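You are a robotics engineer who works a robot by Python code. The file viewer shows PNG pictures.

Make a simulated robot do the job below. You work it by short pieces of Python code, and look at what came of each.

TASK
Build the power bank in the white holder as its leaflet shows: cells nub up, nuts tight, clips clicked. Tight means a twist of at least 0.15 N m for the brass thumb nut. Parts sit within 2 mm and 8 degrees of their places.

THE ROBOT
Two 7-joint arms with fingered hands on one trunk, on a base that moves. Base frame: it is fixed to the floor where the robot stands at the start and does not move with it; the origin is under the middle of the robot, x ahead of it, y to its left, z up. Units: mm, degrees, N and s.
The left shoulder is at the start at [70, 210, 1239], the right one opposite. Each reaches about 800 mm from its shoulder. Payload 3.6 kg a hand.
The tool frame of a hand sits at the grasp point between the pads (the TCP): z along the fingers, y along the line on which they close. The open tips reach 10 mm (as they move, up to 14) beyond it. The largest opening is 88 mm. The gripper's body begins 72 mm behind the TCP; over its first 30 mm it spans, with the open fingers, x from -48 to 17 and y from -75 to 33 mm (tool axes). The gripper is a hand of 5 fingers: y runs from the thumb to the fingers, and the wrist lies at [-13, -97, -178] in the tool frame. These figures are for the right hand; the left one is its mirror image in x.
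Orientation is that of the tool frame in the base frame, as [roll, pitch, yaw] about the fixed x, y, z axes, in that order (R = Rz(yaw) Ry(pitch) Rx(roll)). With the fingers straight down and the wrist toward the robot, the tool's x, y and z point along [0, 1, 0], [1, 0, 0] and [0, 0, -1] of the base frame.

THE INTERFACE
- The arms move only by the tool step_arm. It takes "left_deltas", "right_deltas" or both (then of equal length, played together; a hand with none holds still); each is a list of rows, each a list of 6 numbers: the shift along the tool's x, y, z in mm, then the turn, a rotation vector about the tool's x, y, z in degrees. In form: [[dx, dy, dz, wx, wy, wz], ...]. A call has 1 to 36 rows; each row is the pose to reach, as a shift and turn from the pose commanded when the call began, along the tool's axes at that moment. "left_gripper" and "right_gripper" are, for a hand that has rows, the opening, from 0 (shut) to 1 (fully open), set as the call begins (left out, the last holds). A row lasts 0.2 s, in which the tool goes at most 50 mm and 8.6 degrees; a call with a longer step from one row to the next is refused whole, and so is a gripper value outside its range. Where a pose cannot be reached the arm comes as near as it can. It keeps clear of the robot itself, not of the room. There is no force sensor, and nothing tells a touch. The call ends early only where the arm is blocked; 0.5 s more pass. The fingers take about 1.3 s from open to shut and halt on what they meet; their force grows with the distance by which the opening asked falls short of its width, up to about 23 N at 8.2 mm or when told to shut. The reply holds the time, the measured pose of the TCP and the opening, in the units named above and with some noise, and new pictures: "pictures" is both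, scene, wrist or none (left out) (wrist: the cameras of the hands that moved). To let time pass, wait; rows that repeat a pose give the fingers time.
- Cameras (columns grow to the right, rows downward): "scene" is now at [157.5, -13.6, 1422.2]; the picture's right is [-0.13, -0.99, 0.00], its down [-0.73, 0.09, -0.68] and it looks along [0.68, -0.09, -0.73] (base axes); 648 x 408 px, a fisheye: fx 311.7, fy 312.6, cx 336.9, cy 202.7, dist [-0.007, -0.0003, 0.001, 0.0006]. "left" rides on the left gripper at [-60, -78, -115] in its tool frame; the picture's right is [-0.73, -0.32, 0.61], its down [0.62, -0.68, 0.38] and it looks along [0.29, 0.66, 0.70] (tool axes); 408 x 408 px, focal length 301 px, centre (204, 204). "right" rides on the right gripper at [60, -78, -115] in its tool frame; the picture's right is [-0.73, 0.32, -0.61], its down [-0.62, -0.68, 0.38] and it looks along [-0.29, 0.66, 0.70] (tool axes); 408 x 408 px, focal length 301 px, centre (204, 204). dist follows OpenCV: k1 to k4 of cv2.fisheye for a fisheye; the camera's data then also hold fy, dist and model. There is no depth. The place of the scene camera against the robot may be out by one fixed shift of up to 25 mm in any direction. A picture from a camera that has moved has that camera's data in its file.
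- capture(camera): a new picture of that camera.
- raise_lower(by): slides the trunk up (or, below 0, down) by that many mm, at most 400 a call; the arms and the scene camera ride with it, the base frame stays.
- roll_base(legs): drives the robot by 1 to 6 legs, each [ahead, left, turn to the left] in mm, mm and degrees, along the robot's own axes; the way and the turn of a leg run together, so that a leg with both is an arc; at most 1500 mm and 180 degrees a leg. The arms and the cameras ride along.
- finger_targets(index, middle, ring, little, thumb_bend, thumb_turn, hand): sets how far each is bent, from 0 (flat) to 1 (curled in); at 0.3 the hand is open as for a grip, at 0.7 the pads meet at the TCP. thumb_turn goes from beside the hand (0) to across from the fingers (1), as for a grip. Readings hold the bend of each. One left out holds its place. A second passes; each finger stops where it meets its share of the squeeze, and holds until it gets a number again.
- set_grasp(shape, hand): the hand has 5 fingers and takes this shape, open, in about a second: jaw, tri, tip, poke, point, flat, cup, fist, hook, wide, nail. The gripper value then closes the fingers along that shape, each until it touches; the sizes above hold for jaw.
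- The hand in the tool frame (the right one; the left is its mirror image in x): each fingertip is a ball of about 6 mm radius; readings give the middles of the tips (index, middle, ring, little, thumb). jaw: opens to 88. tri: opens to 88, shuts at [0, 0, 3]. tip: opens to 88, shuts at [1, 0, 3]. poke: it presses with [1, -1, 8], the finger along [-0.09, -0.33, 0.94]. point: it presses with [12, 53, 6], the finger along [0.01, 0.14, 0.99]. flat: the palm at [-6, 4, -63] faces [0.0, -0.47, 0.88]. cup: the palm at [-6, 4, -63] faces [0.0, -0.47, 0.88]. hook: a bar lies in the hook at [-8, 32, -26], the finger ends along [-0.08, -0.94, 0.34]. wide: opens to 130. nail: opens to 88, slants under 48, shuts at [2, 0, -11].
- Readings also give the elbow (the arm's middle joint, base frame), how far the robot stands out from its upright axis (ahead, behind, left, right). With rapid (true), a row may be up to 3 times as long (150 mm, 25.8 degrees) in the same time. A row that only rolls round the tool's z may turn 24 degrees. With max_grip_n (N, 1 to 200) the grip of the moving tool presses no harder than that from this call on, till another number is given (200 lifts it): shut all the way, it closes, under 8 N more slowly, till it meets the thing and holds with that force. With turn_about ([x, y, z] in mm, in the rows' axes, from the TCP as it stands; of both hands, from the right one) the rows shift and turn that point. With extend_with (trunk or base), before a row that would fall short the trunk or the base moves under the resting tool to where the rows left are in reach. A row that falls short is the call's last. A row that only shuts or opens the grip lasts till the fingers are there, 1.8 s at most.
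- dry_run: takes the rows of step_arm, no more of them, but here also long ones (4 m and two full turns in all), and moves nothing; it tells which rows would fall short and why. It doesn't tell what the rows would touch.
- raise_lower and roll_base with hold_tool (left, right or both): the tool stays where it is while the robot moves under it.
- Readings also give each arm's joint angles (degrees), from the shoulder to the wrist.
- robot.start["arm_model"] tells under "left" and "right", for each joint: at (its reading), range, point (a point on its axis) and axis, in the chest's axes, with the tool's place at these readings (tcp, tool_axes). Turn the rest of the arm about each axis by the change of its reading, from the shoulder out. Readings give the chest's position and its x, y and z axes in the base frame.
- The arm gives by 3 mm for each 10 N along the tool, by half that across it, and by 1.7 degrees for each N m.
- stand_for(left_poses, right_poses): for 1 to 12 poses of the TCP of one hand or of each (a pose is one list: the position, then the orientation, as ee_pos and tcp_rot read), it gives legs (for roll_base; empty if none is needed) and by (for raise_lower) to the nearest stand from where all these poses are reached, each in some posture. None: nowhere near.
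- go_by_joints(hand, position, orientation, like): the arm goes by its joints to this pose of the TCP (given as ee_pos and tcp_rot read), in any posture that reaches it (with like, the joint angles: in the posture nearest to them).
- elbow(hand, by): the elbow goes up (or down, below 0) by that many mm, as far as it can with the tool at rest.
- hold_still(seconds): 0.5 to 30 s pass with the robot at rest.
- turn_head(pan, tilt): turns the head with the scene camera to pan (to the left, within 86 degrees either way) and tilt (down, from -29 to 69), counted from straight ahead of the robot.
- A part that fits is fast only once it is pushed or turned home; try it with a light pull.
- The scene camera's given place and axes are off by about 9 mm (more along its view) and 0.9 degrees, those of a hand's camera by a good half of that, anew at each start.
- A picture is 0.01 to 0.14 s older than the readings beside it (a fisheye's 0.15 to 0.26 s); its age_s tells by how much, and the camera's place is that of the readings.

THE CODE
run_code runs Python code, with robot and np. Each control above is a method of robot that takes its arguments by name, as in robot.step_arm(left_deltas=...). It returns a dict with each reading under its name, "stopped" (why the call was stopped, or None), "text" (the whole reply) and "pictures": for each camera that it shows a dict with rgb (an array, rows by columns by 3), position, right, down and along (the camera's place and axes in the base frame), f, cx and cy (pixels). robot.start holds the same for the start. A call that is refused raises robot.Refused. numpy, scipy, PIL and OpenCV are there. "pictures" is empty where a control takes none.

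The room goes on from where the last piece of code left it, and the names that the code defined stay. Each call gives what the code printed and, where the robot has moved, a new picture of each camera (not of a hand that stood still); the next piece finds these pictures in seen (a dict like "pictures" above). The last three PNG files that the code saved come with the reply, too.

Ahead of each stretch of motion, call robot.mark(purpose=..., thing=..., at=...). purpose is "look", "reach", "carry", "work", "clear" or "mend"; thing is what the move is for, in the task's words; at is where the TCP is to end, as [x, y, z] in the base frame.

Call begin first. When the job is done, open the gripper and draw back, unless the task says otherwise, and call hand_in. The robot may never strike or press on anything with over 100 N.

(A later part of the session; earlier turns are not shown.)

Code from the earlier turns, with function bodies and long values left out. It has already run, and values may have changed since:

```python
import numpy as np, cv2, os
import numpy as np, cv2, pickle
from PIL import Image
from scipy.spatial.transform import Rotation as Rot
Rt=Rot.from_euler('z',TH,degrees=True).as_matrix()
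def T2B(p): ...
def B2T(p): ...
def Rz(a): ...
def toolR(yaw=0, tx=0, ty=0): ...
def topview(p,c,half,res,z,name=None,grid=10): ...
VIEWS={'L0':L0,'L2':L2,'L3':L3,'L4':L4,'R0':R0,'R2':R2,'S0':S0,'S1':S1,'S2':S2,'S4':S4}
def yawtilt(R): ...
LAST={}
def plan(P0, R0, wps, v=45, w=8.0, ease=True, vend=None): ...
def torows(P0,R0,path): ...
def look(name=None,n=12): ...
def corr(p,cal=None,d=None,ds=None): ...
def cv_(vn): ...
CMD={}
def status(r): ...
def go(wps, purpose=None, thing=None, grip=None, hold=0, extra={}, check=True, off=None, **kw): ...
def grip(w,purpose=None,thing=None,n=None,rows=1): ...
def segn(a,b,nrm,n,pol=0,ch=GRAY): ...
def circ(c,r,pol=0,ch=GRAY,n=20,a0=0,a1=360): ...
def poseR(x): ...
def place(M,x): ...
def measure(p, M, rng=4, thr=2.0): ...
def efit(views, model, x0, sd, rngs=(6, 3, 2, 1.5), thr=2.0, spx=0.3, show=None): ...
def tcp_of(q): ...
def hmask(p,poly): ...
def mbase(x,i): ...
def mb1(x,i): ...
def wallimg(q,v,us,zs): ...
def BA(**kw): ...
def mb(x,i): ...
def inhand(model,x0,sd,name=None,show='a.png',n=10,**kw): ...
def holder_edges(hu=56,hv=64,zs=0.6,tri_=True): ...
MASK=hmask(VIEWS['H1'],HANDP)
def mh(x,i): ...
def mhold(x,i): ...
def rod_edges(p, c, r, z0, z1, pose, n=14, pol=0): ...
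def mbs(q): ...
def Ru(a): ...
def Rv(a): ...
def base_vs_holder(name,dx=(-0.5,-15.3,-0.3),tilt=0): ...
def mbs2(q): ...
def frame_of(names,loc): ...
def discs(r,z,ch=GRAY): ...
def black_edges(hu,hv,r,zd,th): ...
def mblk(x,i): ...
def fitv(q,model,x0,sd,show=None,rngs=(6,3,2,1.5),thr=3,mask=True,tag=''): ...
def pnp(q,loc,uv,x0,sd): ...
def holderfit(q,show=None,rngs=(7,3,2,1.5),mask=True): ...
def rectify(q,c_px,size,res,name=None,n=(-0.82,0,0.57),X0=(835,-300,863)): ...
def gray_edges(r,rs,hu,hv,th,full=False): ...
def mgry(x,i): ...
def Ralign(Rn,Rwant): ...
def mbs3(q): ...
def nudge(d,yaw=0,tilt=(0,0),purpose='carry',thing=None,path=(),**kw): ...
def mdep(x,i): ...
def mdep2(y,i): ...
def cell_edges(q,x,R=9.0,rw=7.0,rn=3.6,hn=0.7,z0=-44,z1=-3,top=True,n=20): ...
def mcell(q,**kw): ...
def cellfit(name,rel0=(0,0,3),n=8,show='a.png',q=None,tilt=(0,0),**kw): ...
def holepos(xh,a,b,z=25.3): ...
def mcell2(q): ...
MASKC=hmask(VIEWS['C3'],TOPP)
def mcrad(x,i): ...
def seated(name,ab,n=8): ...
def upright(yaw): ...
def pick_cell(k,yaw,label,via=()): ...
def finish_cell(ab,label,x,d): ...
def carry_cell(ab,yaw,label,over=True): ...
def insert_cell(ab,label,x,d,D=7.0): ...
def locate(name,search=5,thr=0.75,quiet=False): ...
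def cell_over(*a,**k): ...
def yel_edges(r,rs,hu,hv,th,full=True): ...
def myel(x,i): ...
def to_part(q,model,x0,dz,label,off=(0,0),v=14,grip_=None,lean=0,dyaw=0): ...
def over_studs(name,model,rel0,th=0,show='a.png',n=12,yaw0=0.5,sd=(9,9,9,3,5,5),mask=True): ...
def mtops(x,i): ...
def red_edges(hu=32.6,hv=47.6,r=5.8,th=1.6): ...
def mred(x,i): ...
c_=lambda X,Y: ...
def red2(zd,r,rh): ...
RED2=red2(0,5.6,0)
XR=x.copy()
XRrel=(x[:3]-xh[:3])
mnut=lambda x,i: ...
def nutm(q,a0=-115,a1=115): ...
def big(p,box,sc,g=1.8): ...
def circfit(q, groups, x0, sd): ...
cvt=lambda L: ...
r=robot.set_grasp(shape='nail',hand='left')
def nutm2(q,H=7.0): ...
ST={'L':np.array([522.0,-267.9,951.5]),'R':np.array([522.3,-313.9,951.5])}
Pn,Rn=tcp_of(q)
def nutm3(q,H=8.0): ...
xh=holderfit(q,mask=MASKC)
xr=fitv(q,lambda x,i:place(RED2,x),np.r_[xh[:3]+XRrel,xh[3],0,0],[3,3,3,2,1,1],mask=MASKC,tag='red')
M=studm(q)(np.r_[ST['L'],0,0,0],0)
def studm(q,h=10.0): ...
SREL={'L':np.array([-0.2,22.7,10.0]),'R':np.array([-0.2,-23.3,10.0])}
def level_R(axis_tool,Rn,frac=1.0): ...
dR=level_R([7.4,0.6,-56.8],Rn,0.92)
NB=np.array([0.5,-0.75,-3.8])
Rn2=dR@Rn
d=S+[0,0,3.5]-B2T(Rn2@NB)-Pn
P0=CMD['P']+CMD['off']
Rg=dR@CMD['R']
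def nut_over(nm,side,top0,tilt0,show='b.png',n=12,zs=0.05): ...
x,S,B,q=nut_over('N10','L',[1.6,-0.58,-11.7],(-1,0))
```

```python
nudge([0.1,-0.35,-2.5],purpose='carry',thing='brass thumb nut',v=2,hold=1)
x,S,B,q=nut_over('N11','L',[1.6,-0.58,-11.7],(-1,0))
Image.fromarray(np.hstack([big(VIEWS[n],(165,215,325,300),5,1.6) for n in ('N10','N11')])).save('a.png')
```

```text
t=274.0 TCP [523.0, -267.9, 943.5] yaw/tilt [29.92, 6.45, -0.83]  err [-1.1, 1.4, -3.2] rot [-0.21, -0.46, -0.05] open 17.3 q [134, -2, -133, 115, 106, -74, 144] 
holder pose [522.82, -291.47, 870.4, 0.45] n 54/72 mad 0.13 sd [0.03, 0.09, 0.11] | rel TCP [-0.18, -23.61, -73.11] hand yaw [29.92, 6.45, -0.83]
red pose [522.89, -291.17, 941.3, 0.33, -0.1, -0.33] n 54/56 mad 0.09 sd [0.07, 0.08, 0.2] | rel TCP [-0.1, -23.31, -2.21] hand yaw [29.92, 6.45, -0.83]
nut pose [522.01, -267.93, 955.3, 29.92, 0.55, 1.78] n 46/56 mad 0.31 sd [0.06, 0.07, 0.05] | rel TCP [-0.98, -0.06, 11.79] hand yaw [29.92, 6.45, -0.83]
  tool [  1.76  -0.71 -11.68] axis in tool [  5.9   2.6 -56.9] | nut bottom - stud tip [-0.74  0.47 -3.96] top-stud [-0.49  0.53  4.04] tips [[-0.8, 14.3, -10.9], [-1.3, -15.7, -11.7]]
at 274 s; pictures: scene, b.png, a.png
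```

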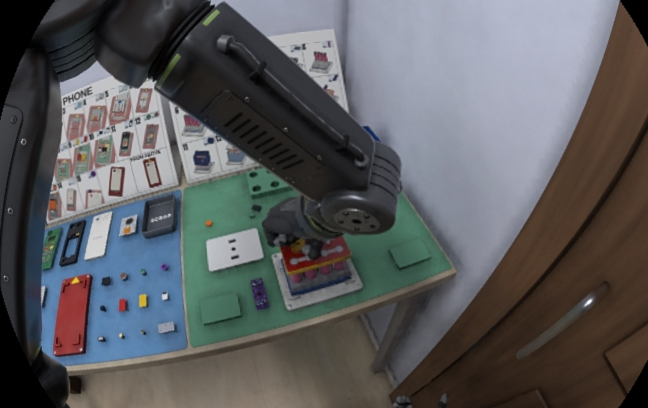

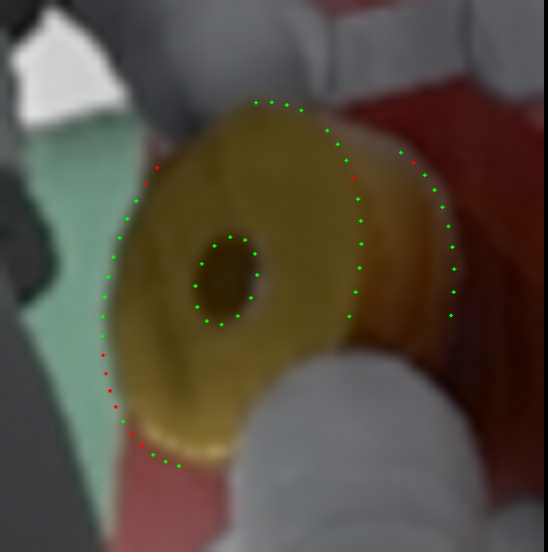

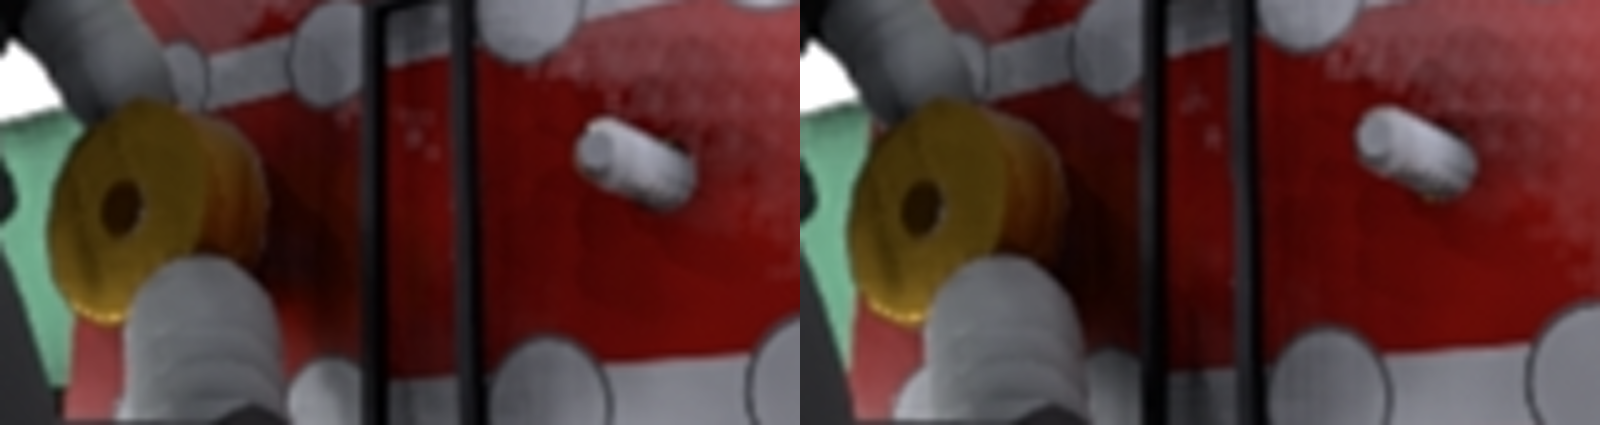

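```python
nudge([0.4,-0.3,-3.0],purpose='carry',thing='brass thumb nut',v=2,hold=1)
x,S,B,q=nut_over('N12','L',[1.6,-0.58,-11.7],(-1,0))
Image.fromarray(np.hstack([big(VIEWS[n],(165,215,325,300),5,1.6) for n in ('N11','N12')])).save('a.png')
```

```text
t=274.8 TCP [522.6, -268.0, 941.1] yaw/tilt [29.92, 6.47, -0.8]  err [-1.9, 1.6, -2.7] rot [-0.2, -0.42, -0.05] open 17.2 q [133, -1, -132, 115, 104, -76, 145] 
holder pose [521.94, -291.2, 870.8, 0.41] n 52/70 mad 0.12 sd [0.03, 0.1, 0.12] | rel TCP [-0.64, -23.24, -70.29] hand yaw [29.92, 6.47, -0.8]
red pose [522.08, -290.71, 941.67, 0.37, 0.03, -0.29] n 51/53 mad 0.13 sd [0.07, 0.08, 0.2] | rel TCP [-0.51, -22.75, 0.57] hand yaw [29.92, 6.47, -0.8]
nut pose [521.49, -267.66, 952.89, 29.92, 2.06, 2.49] n 37/48 mad 0.32 sd [0.07, 0.08, 0.05] | rel TCP [-1.1, 0.3, 11.79] hand yaw [29.92, 6.47, -0.8]
  tool [  2.13  -0.64 -11.64] axis in tool [  4.4   3.3 -57. ] | nut bottom - stud tip [-0.64  0.43 -6.78] top-stud [-0.19  0.36  1.21] tips [[-1.7, 13.5, -9.8], [-1.3, -15.7, -11.7]]
at 275 s; pictures: scene, b.png, a.png
```

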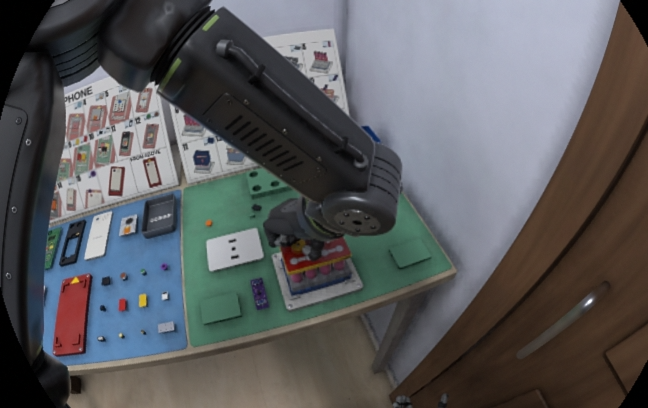

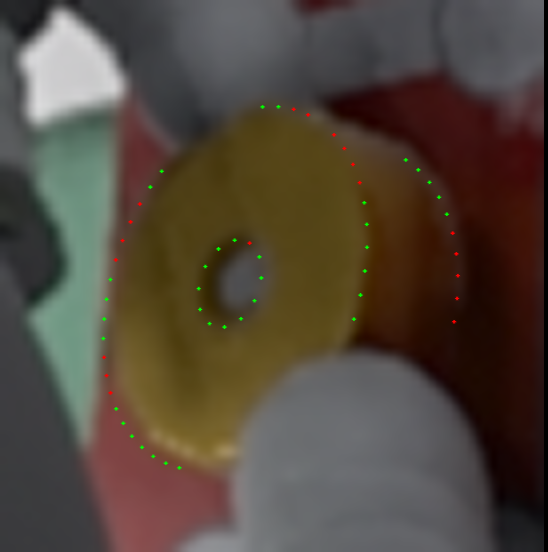

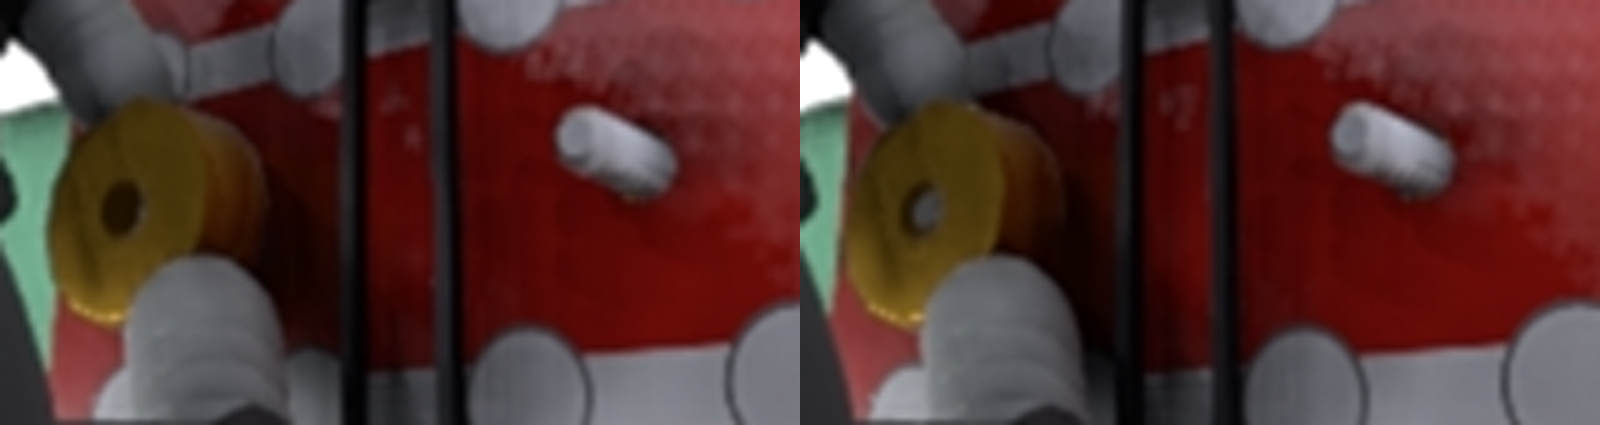

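```python
nudge([0.3,-0.2,-2.5],purpose='carry',thing='brass thumb nut',v=2,hold=1)
x,S,B,q=nut_over('N13','L',[1.8,-0.6,-11.7],(-1,0))
Image.fromarray(np.hstack([big(VIEWS[n],(165,215,325,300),5,1.6) for n in ('N12','N13')])).save('a.png')
```

```text
t=275.6 TCP [522.8, -267.6, 940.3] yaw/tilt [29.92, 6.46, -0.77]  err [-2.0, 2.2, -0.9] rot [-0.23, -0.39, -0.06] open 17.5 q [133, -1, -132, 114, 104, -75, 145] 
holder pose [521.92, -290.67, 870.37, 0.45] n 49/59 mad 0.14 sd [0.03, 0.09, 0.11] | rel TCP [-0.87, -23.1, -69.96] hand yaw [29.92, 6.46, -0.77]
red pose [522.19, -290.4, 941.37, 0.38, -0.06, -0.31] n 51/53 mad 0.12 sd [0.07, 0.08, 0.2] | rel TCP [-0.6, -22.84, 1.03] hand yaw [29.92, 6.46, -0.77]
nut pose [521.69, -266.79, 952.15, 29.92, 2.31, 2.33] n 37/50 mad 0.33 sd [0.06, 0.07, 0.05] | rel TCP [-1.11, 0.77, 11.82] hand yaw [29.92, 6.46, -0.77]
  tool [  2.54  -0.42 -11.61] axis in tool [  4.1   3.1 -57.1] | nut bottom - stud tip [-0.54  1.02 -7.17] top-stud [-0.1   0.9   0.81] tips [[-2.3, 14.2, -10.8], [-1.3, -15.7, -11.7]]
at 276 s; pictures: scene, b.png, a.png
```

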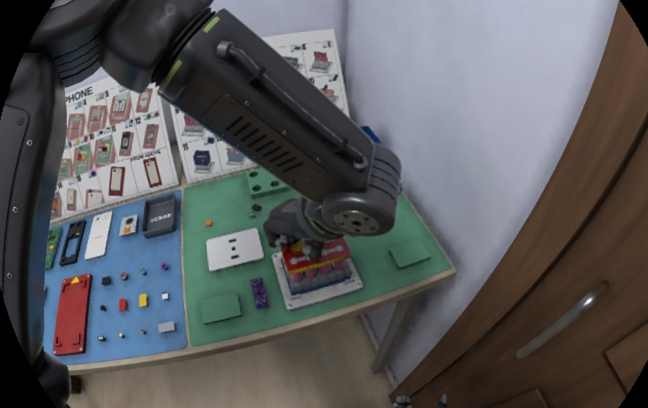

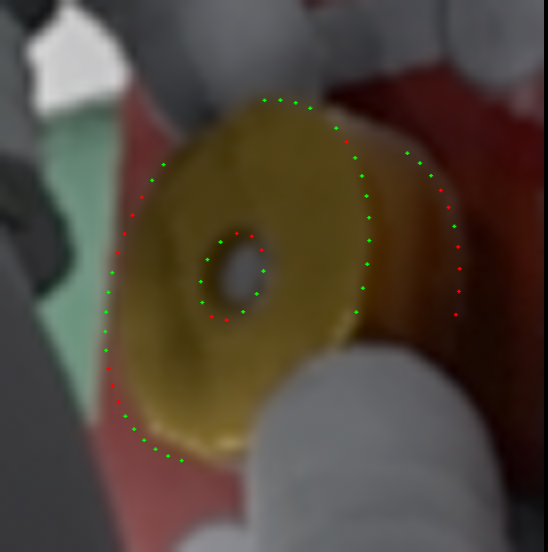

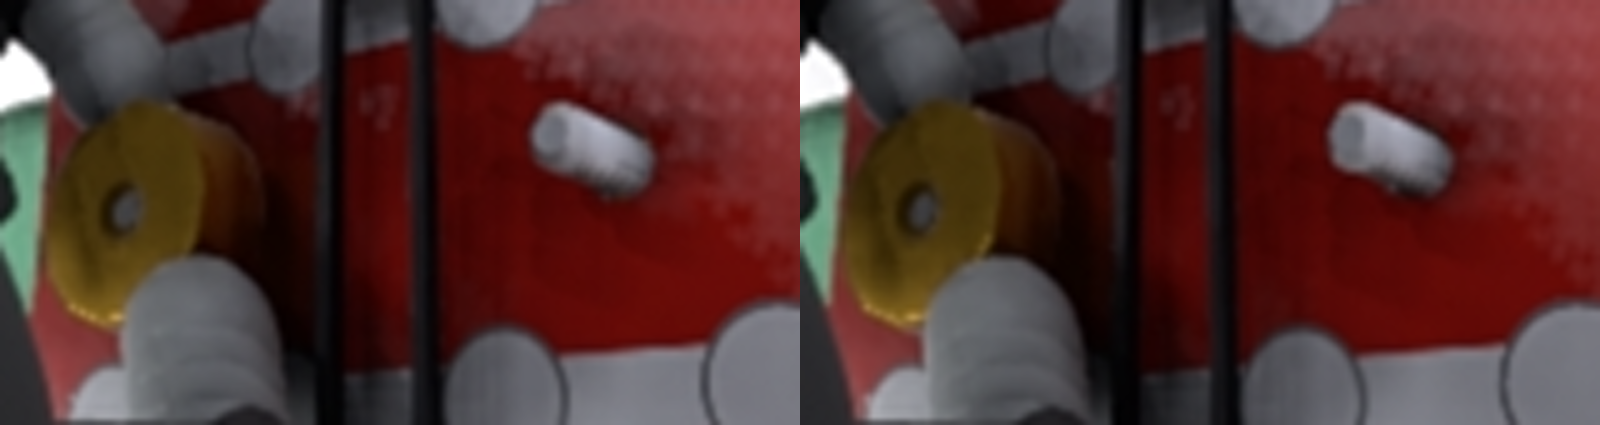

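```python
def redpose(nm):
    q=cv_(nm); xh=holderfit(q,mask=MASKC); return q,fitv(q,lambda x,i:place(RED2,x),np.r_[xh[:3]+XRrel,xh[3],0,0],[3,3,3,2,.5,.5],mask=MASKC,tag='red')
q8,xr8=redpose('N8'); topview(q8,(xr8[0],xr8[1]),(28,12),0.06,xr8[2],'a.png',5)
q13,xr13=redpose('N13'); topview(q13,(xr13[0],xr13[1]),(28,12),0.06,xr13[2],'b.png',5)
q14=cv_('R14'); topview(q14,(XR[0],XR[1]),(28,12),0.06,XR[2],'c.png',5)
for q_,x_ in ((q8,xr8),(q13,xr13),(q14,XR)):
    c=B2T(q_['position'])-x_[:3]; print(x_.round(1),'parallax per mm',(-c[:2]/c[2]).round(2))
ims=[np.asarray(Image.open(n).convert('RGB')) for n in ('a.png','b.png','c.png')]; Image.fromarray(np.clip(np.hstack(ims)*1.6,0,255).astype(np.uint8)).save('a.png'); os.remove('b.png'); os.remove('c.png')
```

```text
holder pose [522.13, -290.82, 869.6, 0.5] n 58/72 mad 0.17 sd [0.03, 0.1, 0.16] | rel TCP [0.54, -23.03, -96.28] hand yaw [30.02, -0.03, -0.01]
red pose [522.32, -290.77, 941.07, 0.44, -0.08, -0.21] n 76/76 mad 0.10 sd [0.05, 0.06, 0.17] | rel TCP [0.73, -22.98, -24.82] hand yaw [30.02, -0.03, -0.01]
holder pose [521.92, -290.67, 870.37, 0.45] n 49/59 mad 0.14 sd [0.03, 0.09, 0.11] | rel TCP [-0.87, -23.1, -69.96] hand yaw [29.92, 6.46, -0.77]
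red pose [522.19, -290.4, 941.37, 0.38, -0.06, -0.31] n 51/53 mad 0.12 sd [0.07, 0.08, 0.2] | rel TCP [-0.6, -22.84, 1.03] hand yaw [29.92, 6.46, -0.77]
[ 522.3 -290.8  941.1    0.4   -0.1   -0.2] parallax per mm [0.28 0.48]
[ 522.2 -290.4  941.4    0.4   -0.1   -0.3] parallax per mm [0.31 0.74]
[ 522.1 -290.9  941.3    0.5    0.1   -0.5] parallax per mm [0.63 0.38]
at 276 s; pictures: a.png
```

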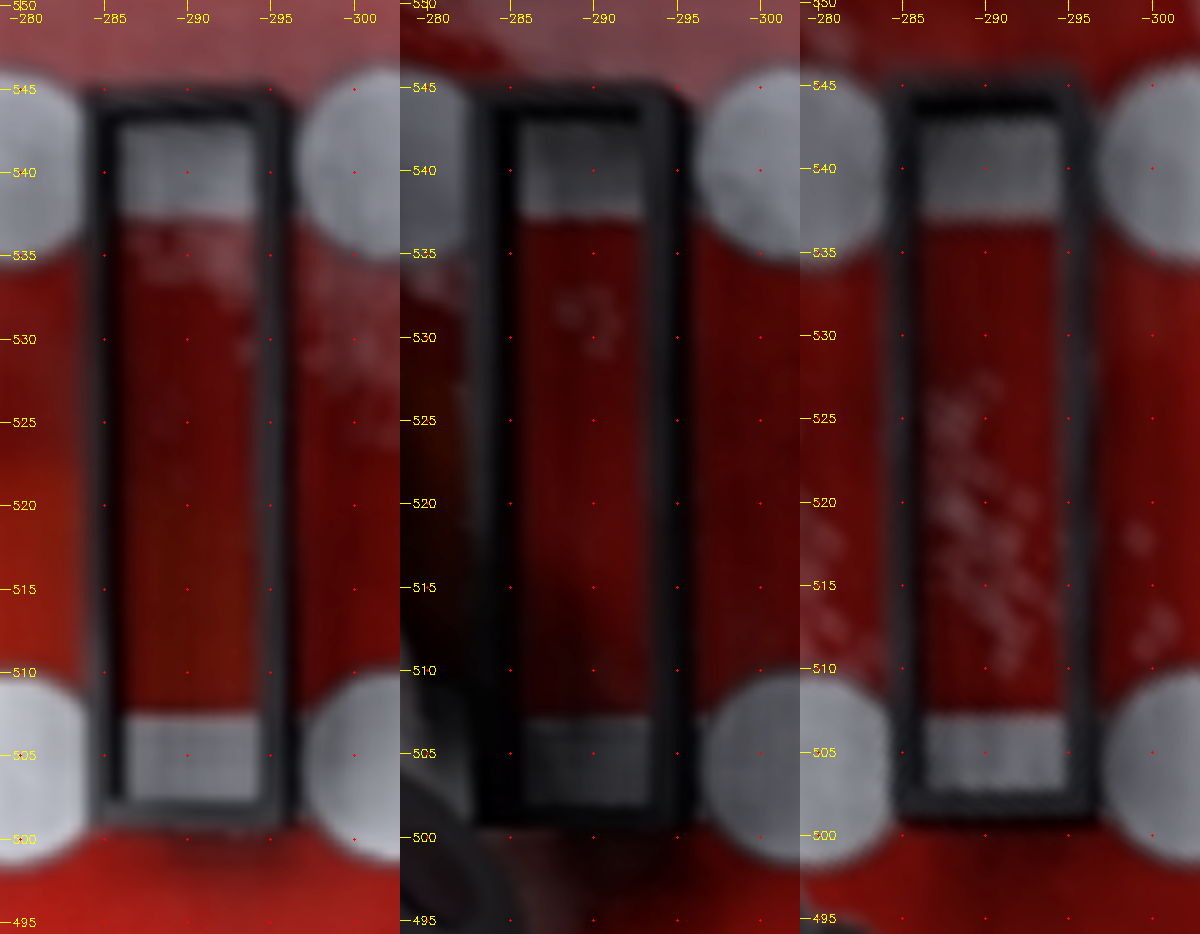

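```python
P0=CMD['P']+CMD['off']; R0=CMD['R']; NBt=np.array([1.5,-0.7,-11.5]); C=P0+B2T(R0@NBt); y0=yawtilt(R0)[0]
Rflat=Ralign(tcp_of(q)[1],toolR(y0)); print(yawtilt(R0),yawtilt(Rflat),C)
wv=Rot.from_matrix(Rflat@R0.T).as_rotvec(); wps=[]
for a in np.arange(20,181,20):
    f=min(a/60,1); R=Rz(-a)@Rot.from_rotvec(wv*f).as_matrix()@R0
    wps.append((C+[0,0,0.9*f]-B2T(R@NBt),R))
go(wps,'work','brass thumb nut',w=7,hold=1)
p=look('N14',12); q=corr(p); print(p['tips'][[0,4]].tolist())
Image.fromarray(big(q,(120,160,380,360),3,1.4)).save('a.png')
```

```text
[29.96757998  6.85379907 -0.54139351] [29.99430629  0.39480287  0.23031439] [ 523.53054364 -269.24707779  950.84634222]
t=281.5 TCP [520.7, -267.1, 939.6] yaw/tilt [-149.99, 0.95, 0.25]  err [-2.0, 2.1, -2.7] rot [-0.47, -0.3, 0.01] open 7.2 q [98, 38, -102, 103, 130, -67, -74] 
[[-2.6, 8.9, -10.1], [-3.5, -10.8, -12.3]]
at 282 s; pictures: scene, left, a.png
```

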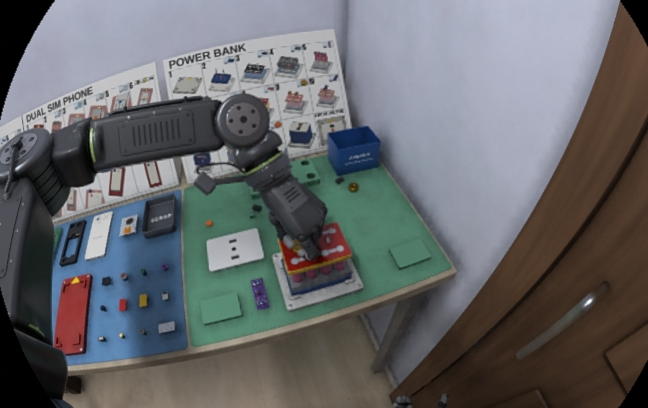

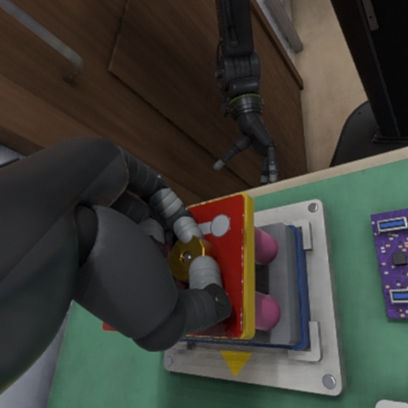

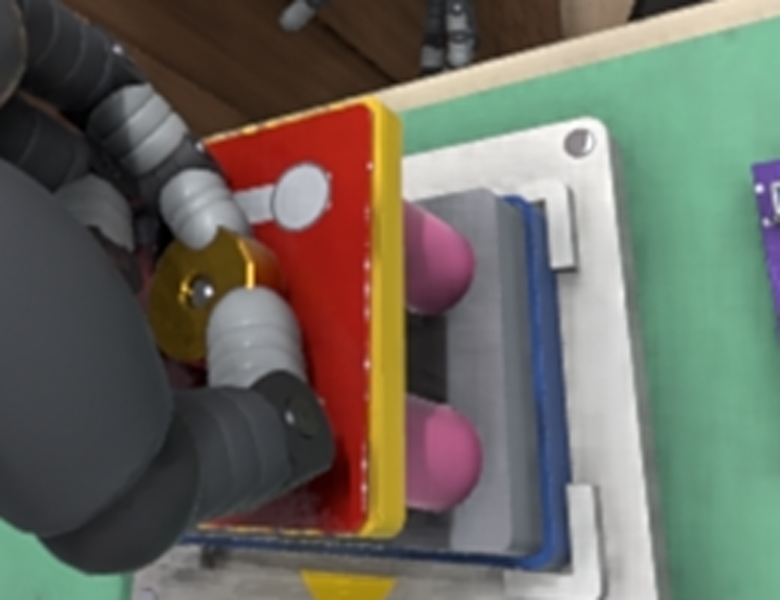

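```python
Image.fromarray(np.hstack([big(VIEWS[n],(160,205,245,305),7,1.6) for n in ('N13','N14')])).save('a.png')
print(VIEWS['N13']['r']['left_bend'],VIEWS['N14']['r']['left_bend']); print(LAST['r']['text'][:700])
xh=holderfit(q,mask=MASKC)
```

```text
[0.72, 0.99, 1.0, 1.0, 0.5, 1.0] [0.74, 1.0, 1.0, 1.0, 0.5, 1.0]
time: 281.5
left_ee_pos: [577.3, -93.7, 939.5]
left_tcp_rot: [-179.7, -1.0, -42.1]
left_opening: 7.2
left_shape: nail
left_bend: [0.74, 1.0, 1.0, 1.0, 0.5, 1.0]
left_fingertips: [[-2.6, 8.9, -10.1], [6.6, -2.2, -47.8], [21.7, -4.7, -53.7], [30.0, -4.6, -57.6], [-3.5, -10.8, -12.3]]
left_joint angles: [98.0, 38.5, -102.3, 103.4, 129.5, -66.6, -73.7]
left_elbow: [513.6, 227.5, 1158.1]
right_ee_pos: [395.2, -333.4, 635.3]
right_tcp_rot: [-87.6, 43.1, -99.1]
right_opening: 87.7
right_shape: jaw
right_bend: [0.3, 0.3, 0.3, 0.3, 0.3, 0.97]
right_fingertips: [[4.6, 48.8, 2.4], [-8.6, 49.8, 3.6], [-22.4, 50.2, -0.5], [-35.9, 48.6, -16.2], [0.2, -50.7, 0.3]]
right_joint angles: [-49.9, 8.4, -3.6, 102
holder pose [522.38, -291.69, 871.28, 0.44] n 113/128 mad 0.15 sd [0.03, 0.05, 0.1] | rel TCP [1.68, -24.6, -68.28] hand yaw [-149.99, 0.95, 0.25]
at 282 s; pictures: a.png
```

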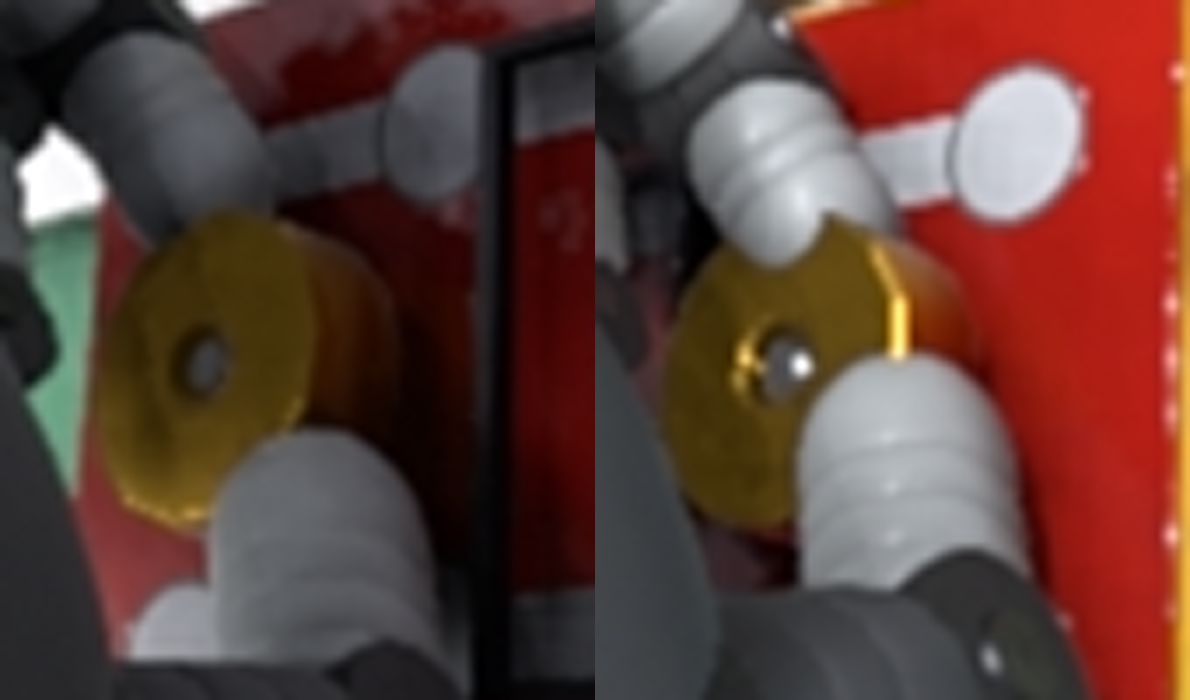

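```python
Pn,Rn=tcp_of(q); print('stud tip in tool',Rn.T@T2B(xh[:3]+XRrel*[0,0,1]+[0.0,0,0.4]+poseR(np.r_[xh[:4],0,0])@SREL['L']-Pn))
P0=CMD['P']+CMD['off']; R0=CMD['R']; S=np.array([522.3,-268.3,951.3])
grip(33,'clear','brass thumb nut')
wps=[(P0+[0,0,10],R0,10)]+[(np.r_[S[:2]+[0.8,-0.6],z],toolR(y)) for y,z in ((-130,962),(-90,970),(-50,972),(-10,972),(30,972))]
go(wps,'work','brass thumb nut',w=8.3,hold=0)
r=robot.set_grasp(shape='tri',hand='left'); status(r)
p=look('N15',12); q=corr(p)
Image.fromarray(big(q,(150,200,350,340),5,1.4)).save('a.png')
```

```text
stud tip in tool [  2.51121754  -0.23659612 -12.93082278]
t=283.1 TCP [522.0, -268.4, 939.3] yaw/tilt [-149.99, 0.86, 0.29]  err [-0.8, 0.8, -2.9] rot [-0.37, -0.28, 0.02] open 32.7 q [98, 38, -102, 103, 130, -67, -74] 
   tips [-1.3, 22.8, -10.4] [-1.8, -22.9, -10.7] bend [0.64, 0.93, 0.95, 0.96, 0.44, 1.0]
Traceback (most recent call last):
  File "code148", line 5, in <module>
    go(wps,'work','brass thumb nut',w=8.3,hold=0)
    ~~^^^^^^^^^^^^^^^^^^^^^^^^^^^^^^^^^^^^^^^^^^^
RuntimeError: left hand would fall short: row 24 (row 24: joint 5, 6 at its end (1 is at the shoulder); short by 2.0 mm and 130.0 degrees; another posture of the arm reaches the last pose; with extend_with the robot looks for a place from which the rows are in reach)
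left fingertips at the last pose, as now bent (base frame): [[596.0, -77.0, 981.0], [572.0, -91.0, 1011.0], [560.0, -83.0, 1018.0], [552.0, -78.0, 1023.0], [565.0, -111.0, 982.0]]
at 283 s; pictures: scene, left
```

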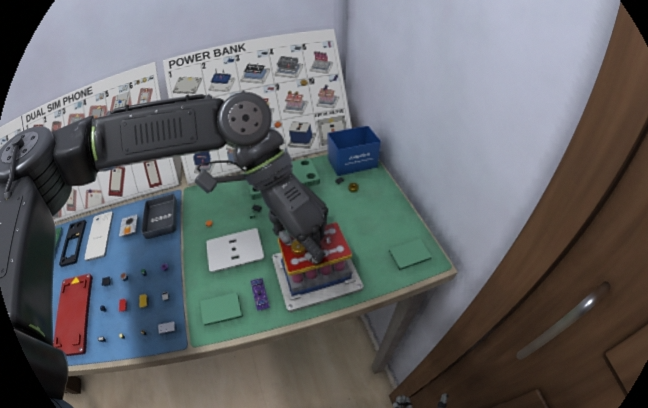

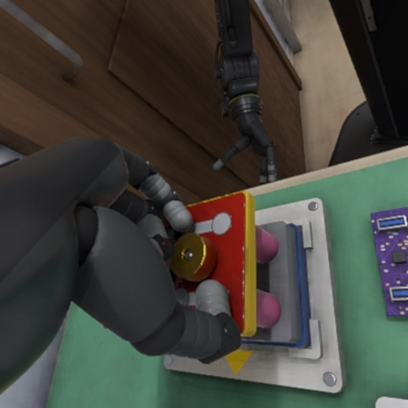

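```python
p=look('N15',12); q=corr(p); Pn,Rn=tcp_of(q)
xh=holderfit(q,mask=MASKC)
Image.fromarray(big(q,(150,200,270,310),7,1.4)).save('a.png')
def nut_height(q,side,xh,show=None,h0=10.5):
    S=xh[:3]+poseR(np.r_[xh[:4],0,0])@(SREL[side]*[1,1,0]+[0.2,0.2,71.2])
    x=fitv(q,nutm3(q,8),np.r_[S+[0,0,h0],yawtilt(tcp_of(q)[1])[0],0,0],[0.3,0.3,3,0,2,2],show=show,mask=None,tag='nut',thr=2); print('   nut top - plate',(x[:3]-S).round(2)); return x
nut_height(q,'L',xh,'b.png')
def trypath(wps,**kw):
    P0=CMD['P']; path=plan(CMD['P'],CMD['R'],[(w[0]-CMD['off'],)+tuple(w[1:]) for w in wps],**kw); rows=torows(CMD['P'],CMD['R'],path)
    r=robot.dry_run(left_deltas=np.array(rows).tolist()[:36]); return len(rows),r['text'][:230]
for ye in (30,15,0,-15):
  for zt in (972,962):
    wps=[(P0+[0,0,10],R0,10)]+[(np.r_[S[:2]+[0.8,-0.6],z],toolR(y)) for y,z in ((-130,960),(-90,zt),(-50,zt),(ye,zt))]
    try: print(ye,zt,trypath(wps,w=8.3))
    except Exception as e: print(ye,zt,'E',e)
```

```text
holder pose [522.62, -292.81, 870.61, 0.59] n 110/121 mad 0.12 sd [0.03, 0.05, 0.1] | rel TCP [0.62, -24.44, -68.71] hand yaw [-149.99, 0.86, 0.29]
nut pose [522.99, -270.2, 952.27, -149.99, -2.75, 3.99] n 28/45 mad 0.35 sd [0.14, 0.25, 0.31] | rel TCP [0.99, -1.83, 12.96] hand yaw [-149.99, 0.86, 0.29]
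   nut top - plate [ 0.61 -0.29 10.46]
30 972 (24, 'left hand would fall short: row 24 (row 24: joint 5, 6 at its end (1 is at the shoulder); short by 2.0 mm and 130.0 degrees; another posture of the arm reaches the last pose; with extend_with the robot looks for a place from which')
30 962 (24, 'left hand would fall short: row 24 (row 24: joint 5, 6 at its end (1 is at the shoulder); short by 2.0 mm and 125.0 degrees; another posture of the arm reaches the last pose; with extend_with the robot looks for a place from which')
15 972 (22, 'every row is in reach\nleft fingertips at the last pose, as now bent (base frame): [[599.0, -82.0, 981.0], [573.0, -89.0, 1011.0], [563.0, -79.0, 1018.0], [557.0, -72.0, 1023.0], [561.0, -107.0, 982.0]]')
15 962 (22, 'every row is in reach\nleft fingertips at the last pose, as now bent (base frame): [[599.0, -82.0, 971.0], [573.0, -89.0, 1001.0], [563.0, -79.0, 1008.0], [557.0, -72.0, 1013.0], [561.0, -107.0, 972.0]]')
0 972 (21, 'every row is in reach\nleft fingertips at the last pose, as now bent (base frame): [[602.0, -87.0, 981.0], [574.0, -87.0, 1011.0], [567.0, -75.0, 1018.0], [563.0, -67.0, 1023.0], [558.0, -101.0, 982.0]]')
0 962 (21, 'every row is in reach\nleft fingertips at the last pose, as now bent (base frame): [[602.0, -87.0, 971.0], [574.0, -87.0, 1001.0], [567.0, -75.0, 1008.0], [563.0, -67.0, 1013.0], [558.0, -101.0, 972.0]]')
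-15 972 (19, 'every row is in reach\nleft fingertips at the last pose, as now bent (base frame): [[602.0, -93.0, 982.0], [576.0, -86.0, 1011.0], [572.0, -72.0, 1018.0], [571.0, -63.0, 1023.0], [557.0, -95.0, 982.0]]')
-15 962 (19, 'every row is in reach\nleft fingertips at the last pose, as now bent (base frame): [[603.0, -93.0, 972.0], [576.0, -86.0, 1001.0], [572.0, -72.0, 1008.0], [571.0, -64.0, 1013.0], [557.0, -95.0, 972.0]]')
at 283 s; pictures: scene, a.png, b.png
```

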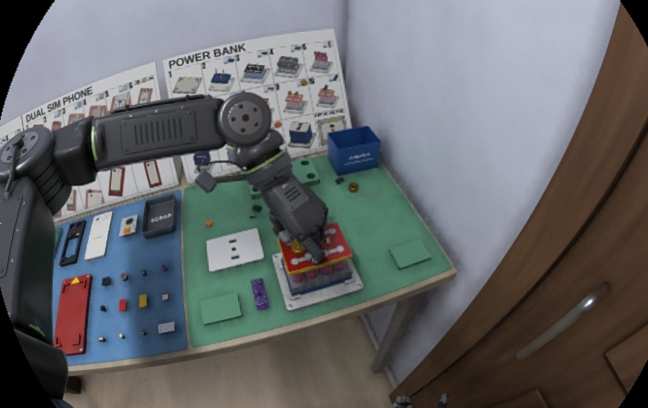

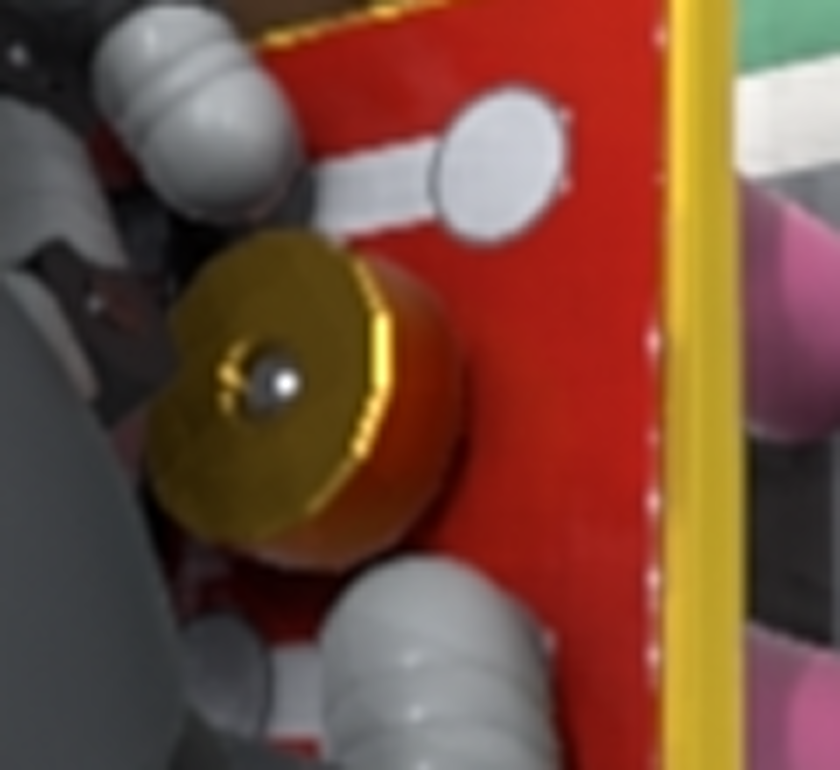

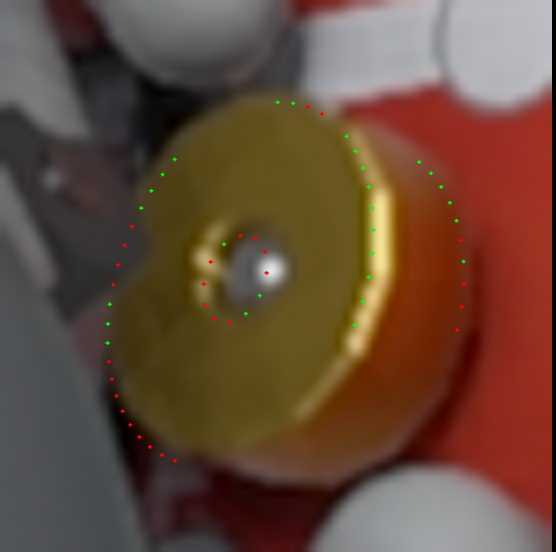

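```python
wps=[(P0+[0,0,10],R0,10)]+[(np.r_[S[:2]+[0.8,-0.6],z],toolR(y)) for y,z in ((-130,960),(-90,968),(-50,970),(15,970))]
go(wps,'work','brass thumb nut',w=8.3,hold=0)
r=robot.set_grasp(shape='tri',hand='left'); status(r)
p=look('N16',12); q=corr(p); xh=holderfit(q); xr=fitv(q,lambda x,i:place(RED2,x),np.r_[xh[:3]+XRrel,xh[3],0,0],[3,3,3,2,.5,.5],tag='red'); print(xr[:3]-xh[:3])
Image.fromarray(big(q,(180,200,350,340),6,1.4)).save('a.png')
x=nut_height(q,'L',xh,'b.png')
```

```text
t=288.2 TCP [521.3, -268.3, 968.3] yaw/tilt [15.01, -0.25, -0.27]  err [-2.3, 1.4, -3.7] rot [-0.17, -0.33, 0.01] open 32.6 q [136, 8, -128, 125, 91, -73, 142] 
t=289.1 TCP [521.2, -268.3, 969.5] yaw/tilt [14.95, -0.26, -0.03]  err [-2.4, 1.4, -2.5] rot [-0.24, -0.1, -0.05] open 84.3 q [136, 9, -128, 125, 91, -73, 142] 
holder pose [521.72, -290.88, 871.26, 0.51] n 55/67 mad 0.15 sd [0.04, 0.06, 0.2] | rel TCP [0.48, -22.54, -98.21] hand yaw [14.95, -0.26, -0.03]
red pose [522.16, -291.33, 942.15, 0.4, -0.09, -0.35] n 98/99 mad 0.10 sd [0.07, 0.05, 0.17] | rel TCP [0.91, -22.99, -27.33] hand yaw [14.95, -0.26, -0.03]
[ 0.4363733  -0.45135076 70.88537941]
nut pose [521.83, -267.97, 952.37, 14.95, -6.18, -1.11] n 36/45 mad 0.21 sd [0.19, 0.22, 0.39] | rel TCP [0.58, 0.36, -17.1] hand yaw [14.95, -0.26, -0.03]
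   nut top - plate [0.31 0.01 9.91]
at 289 s; pictures: scene, left, a.png, b.png
```

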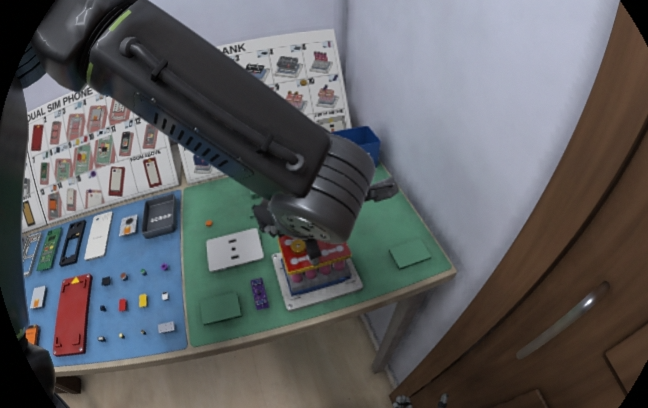

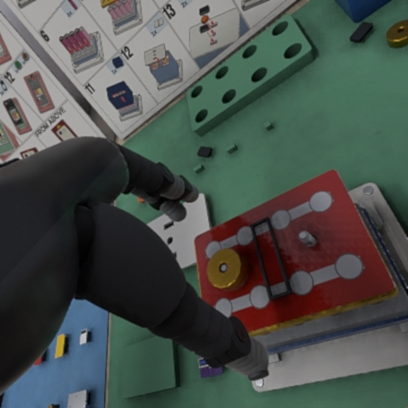

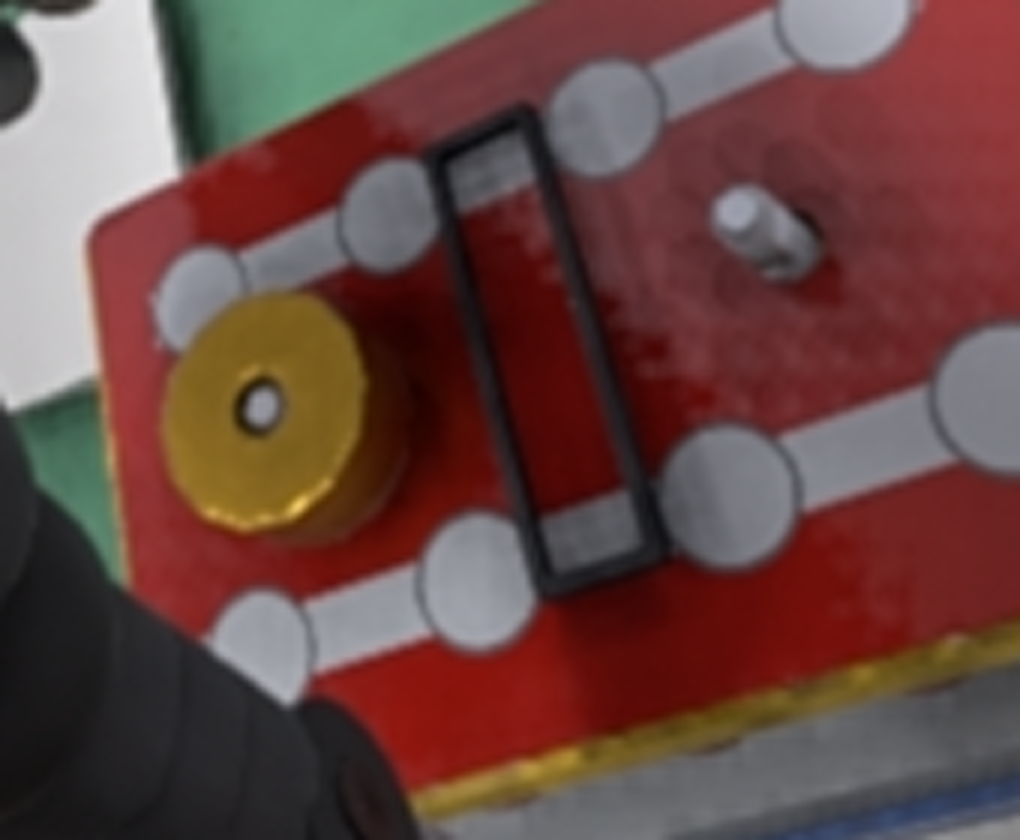

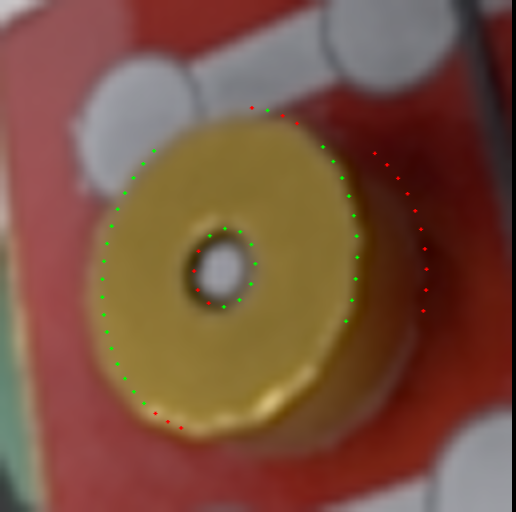

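```python
NUT4=circ((0,0,0),10.95,-1,(0,1,-1),48,0,352.5); mnut4=lambda x,i:place(NUT4,x)
def nut_h(nm,side,show=None,h0=10.0,mask=MASKC,usered=True):
    q=cv_(nm); Pn,Rn=tcp_of(q); xh=holderfit(q,mask=mask)
    xr=np.r_[xh[:3]+[0.3,0.0,71.1],0.4,0,-0.2]
    if usered: xr=fitv(q,lambda x,i:place(RED2,x),xr,[1,1,.5,.5,.2,.2],mask=mask,tag='red')
    S=xr[:3]+poseR(xr)@(SREL[side]*[1,1,0]); x=fitv(q,mnut4,np.r_[S+[0,0,h0],0,0,0],[0.15,0.15,3,0,0,0],show=show,mask=None,tag='nut',thr=3)
    print('   nut top - plate',(x[:3]-S).round(2),' S_cmd',(CMD['P']+S-Pn).round(2)); return x,S,q
nut_h('N16','L',mask=MASK); 
for n_ in ('N12','N13'): nut_h(n_,'L')
nut_h('N15','L',usered=False)
SC={'L':np.array([523.8,-270.1,944.65])}
def cpos(side,h): return SC[side]+[0,0,h]+CMD['off']
def turn(side,y0,y1,h0,h1,w=7.5,purpose='work',**kw):
    n=max(2,int(abs(y1-y0)/25)); wps=[(cpos(side,h0+(h1-h0)*k/n),toolR(y0+(y1-y0)*k/n)) for k in range(1,n+1)]
    return go(wps,purpose,'brass thumb nut',w=w,**kw)
go([(cpos('L',20),toolR(15),4),(cpos('L',12.9),toolR(15),3)],'reach','brass thumb nut',grip=32,v=4)
grip(0,'work','brass thumb nut',10)
look('N17',6)
turn('L',15,-150,12.9,12.6)
print(LAST['r']['left_fingertips']); look('N18',6)
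Image.fromarray(np.hstack([big(VIEWS[n],(170,205,265,315),6,1.6) for n in ('N17','N18')])).save('a.png')
```

```text
holder pose [521.72, -290.88, 871.26, 0.51] n 55/67 mad 0.15 sd [0.04, 0.06, 0.2] | rel TCP [0.48, -22.54, -98.21] hand yaw [14.95, -0.26, -0.03]
red pose [522.15, -291.33, 942.18, 0.41, -0.06, -0.3] n 98/99 mad 0.09 sd [0.06, 0.05, 0.14] | rel TCP [0.9, -23.0, -27.29] hand yaw [14.95, -0.26, -0.03]
nut pose [521.35, -268.1, 953.06, 0.0, 0.0, 0.0] n 47/48 mad 0.19 sd [0.09, 0.11, 0.19] | rel TCP [0.1, 0.24, -16.41] hand yaw [14.95, -0.26, -0.03]
   nut top - plate [-0.44  0.54 10.9 ]  S_cmd [ 524.14 -270.    944.68]
holder pose [521.94, -291.2, 870.8, 0.41] n 52/70 mad 0.12 sd [0.03, 0.1, 0.12] | rel TCP [-0.64, -23.24, -70.29] hand yaw [29.92, 6.47, -0.8]
red pose [522.06, -290.73, 941.71, 0.38, 0.02, -0.25] n 50/53 mad 0.14 sd [0.06, 0.07, 0.15] | rel TCP [-0.52, -22.77, 0.62] hand yaw [29.92, 6.47, -0.8]
nut pose [521.55, -267.84, 952.29, 0.0, 0.0, 0.0] n 31/42 mad 0.35 sd [0.07, 0.14, 0.13] | rel TCP [-1.03, 0.12, 11.2] hand yaw [29.92, 6.47, -0.8]
   nut top - plate [-0.16  0.2  10.58]  S_cmd [ 522.73 -269.78  972.62]
holder pose [521.92, -290.67, 870.37, 0.45] n 49/59 mad 0.14 sd [0.03, 0.09, 0.11] | rel TCP [-0.87, -23.1, -69.96] hand yaw [29.92, 6.46, -0.77]
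red pose [522.18, -290.41, 941.4, 0.39, -0.03, -0.25] n 50/53 mad 0.12 sd [0.06, 0.07, 0.15] | rel TCP [-0.61, -22.84, 1.06] hand yaw [29.92, 6.46, -0.77]
nut pose [521.67, -267.49, 952.05, 0.0, 0.0, 0.0] n 32/42 mad 0.30 sd [0.07, 0.13, 0.13] | rel TCP [-1.12, 0.07, 11.72] hand yaw [29.92, 6.46, -0.77]
   nut top - plate [-0.15  0.22 10.67]  S_cmd [ 522.63 -269.84  973.05]
holder pose [522.62, -292.81, 870.61, 0.59] n 110/121 mad 0.12 sd [0.03, 0.05, 0.1] | rel TCP [0.62, -24.44, -68.71] hand yaw [-149.99, 0.86, 0.29]
nut pose [522.37, -269.94, 951.61, 0.0, 0.0, 0.0] n 40/45 mad 0.23 sd [0.06, 0.13, 0.15] | rel TCP [0.37, -1.57, 12.3] hand yaw [-149.99, 0.86, 0.29]
   nut top - plate [-0.19  0.17  9.9 ]  S_cmd [ 524.16 -271.44  974.39]
t=290.8 TCP [522.2, -268.9, 956.0] yaw/tilt [14.9, -0.35, -0.09]  err [-1.6, 1.2, -1.6] rot [-0.32, -0.18, -0.1] open 30.0 q [134, 8, -129, 125, 89, -72, 144] 
t=292.5 TCP [522.2, -268.7, 955.7] yaw/tilt [14.91, -0.33, -0.08]  err [-1.6, 1.4, -1.9] rot [-0.3, -0.17, -0.09] open 15.8 q [134, 8, -129, 125, 89, -72, 144] 
   tips [-7.4, 12.6, 3.7] [0.5, -13.8, 2.0] bend [0.65, 0.64, 0.99, 1.0, 0.62, 1.0]
t=297.8 TCP [523.0, -268.3, 954.6] yaw/tilt [-150.02, 0.15, -0.34]  err [-0.8, 1.8, -2.6] rot [-0.3, 0.22, -0.02] open 15.9 q [102, 38, -105, 102, 134, -67, -75] 
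[[-7.4, 12.6, 3.7], [6.0, 13.6, 3.0], [21.0, -4.2, -55.1], [30.6, -4.9, -59.1], [-1.3, -13.7, 2.3]]
at 298 s; pictures: scene, left, a.png
```

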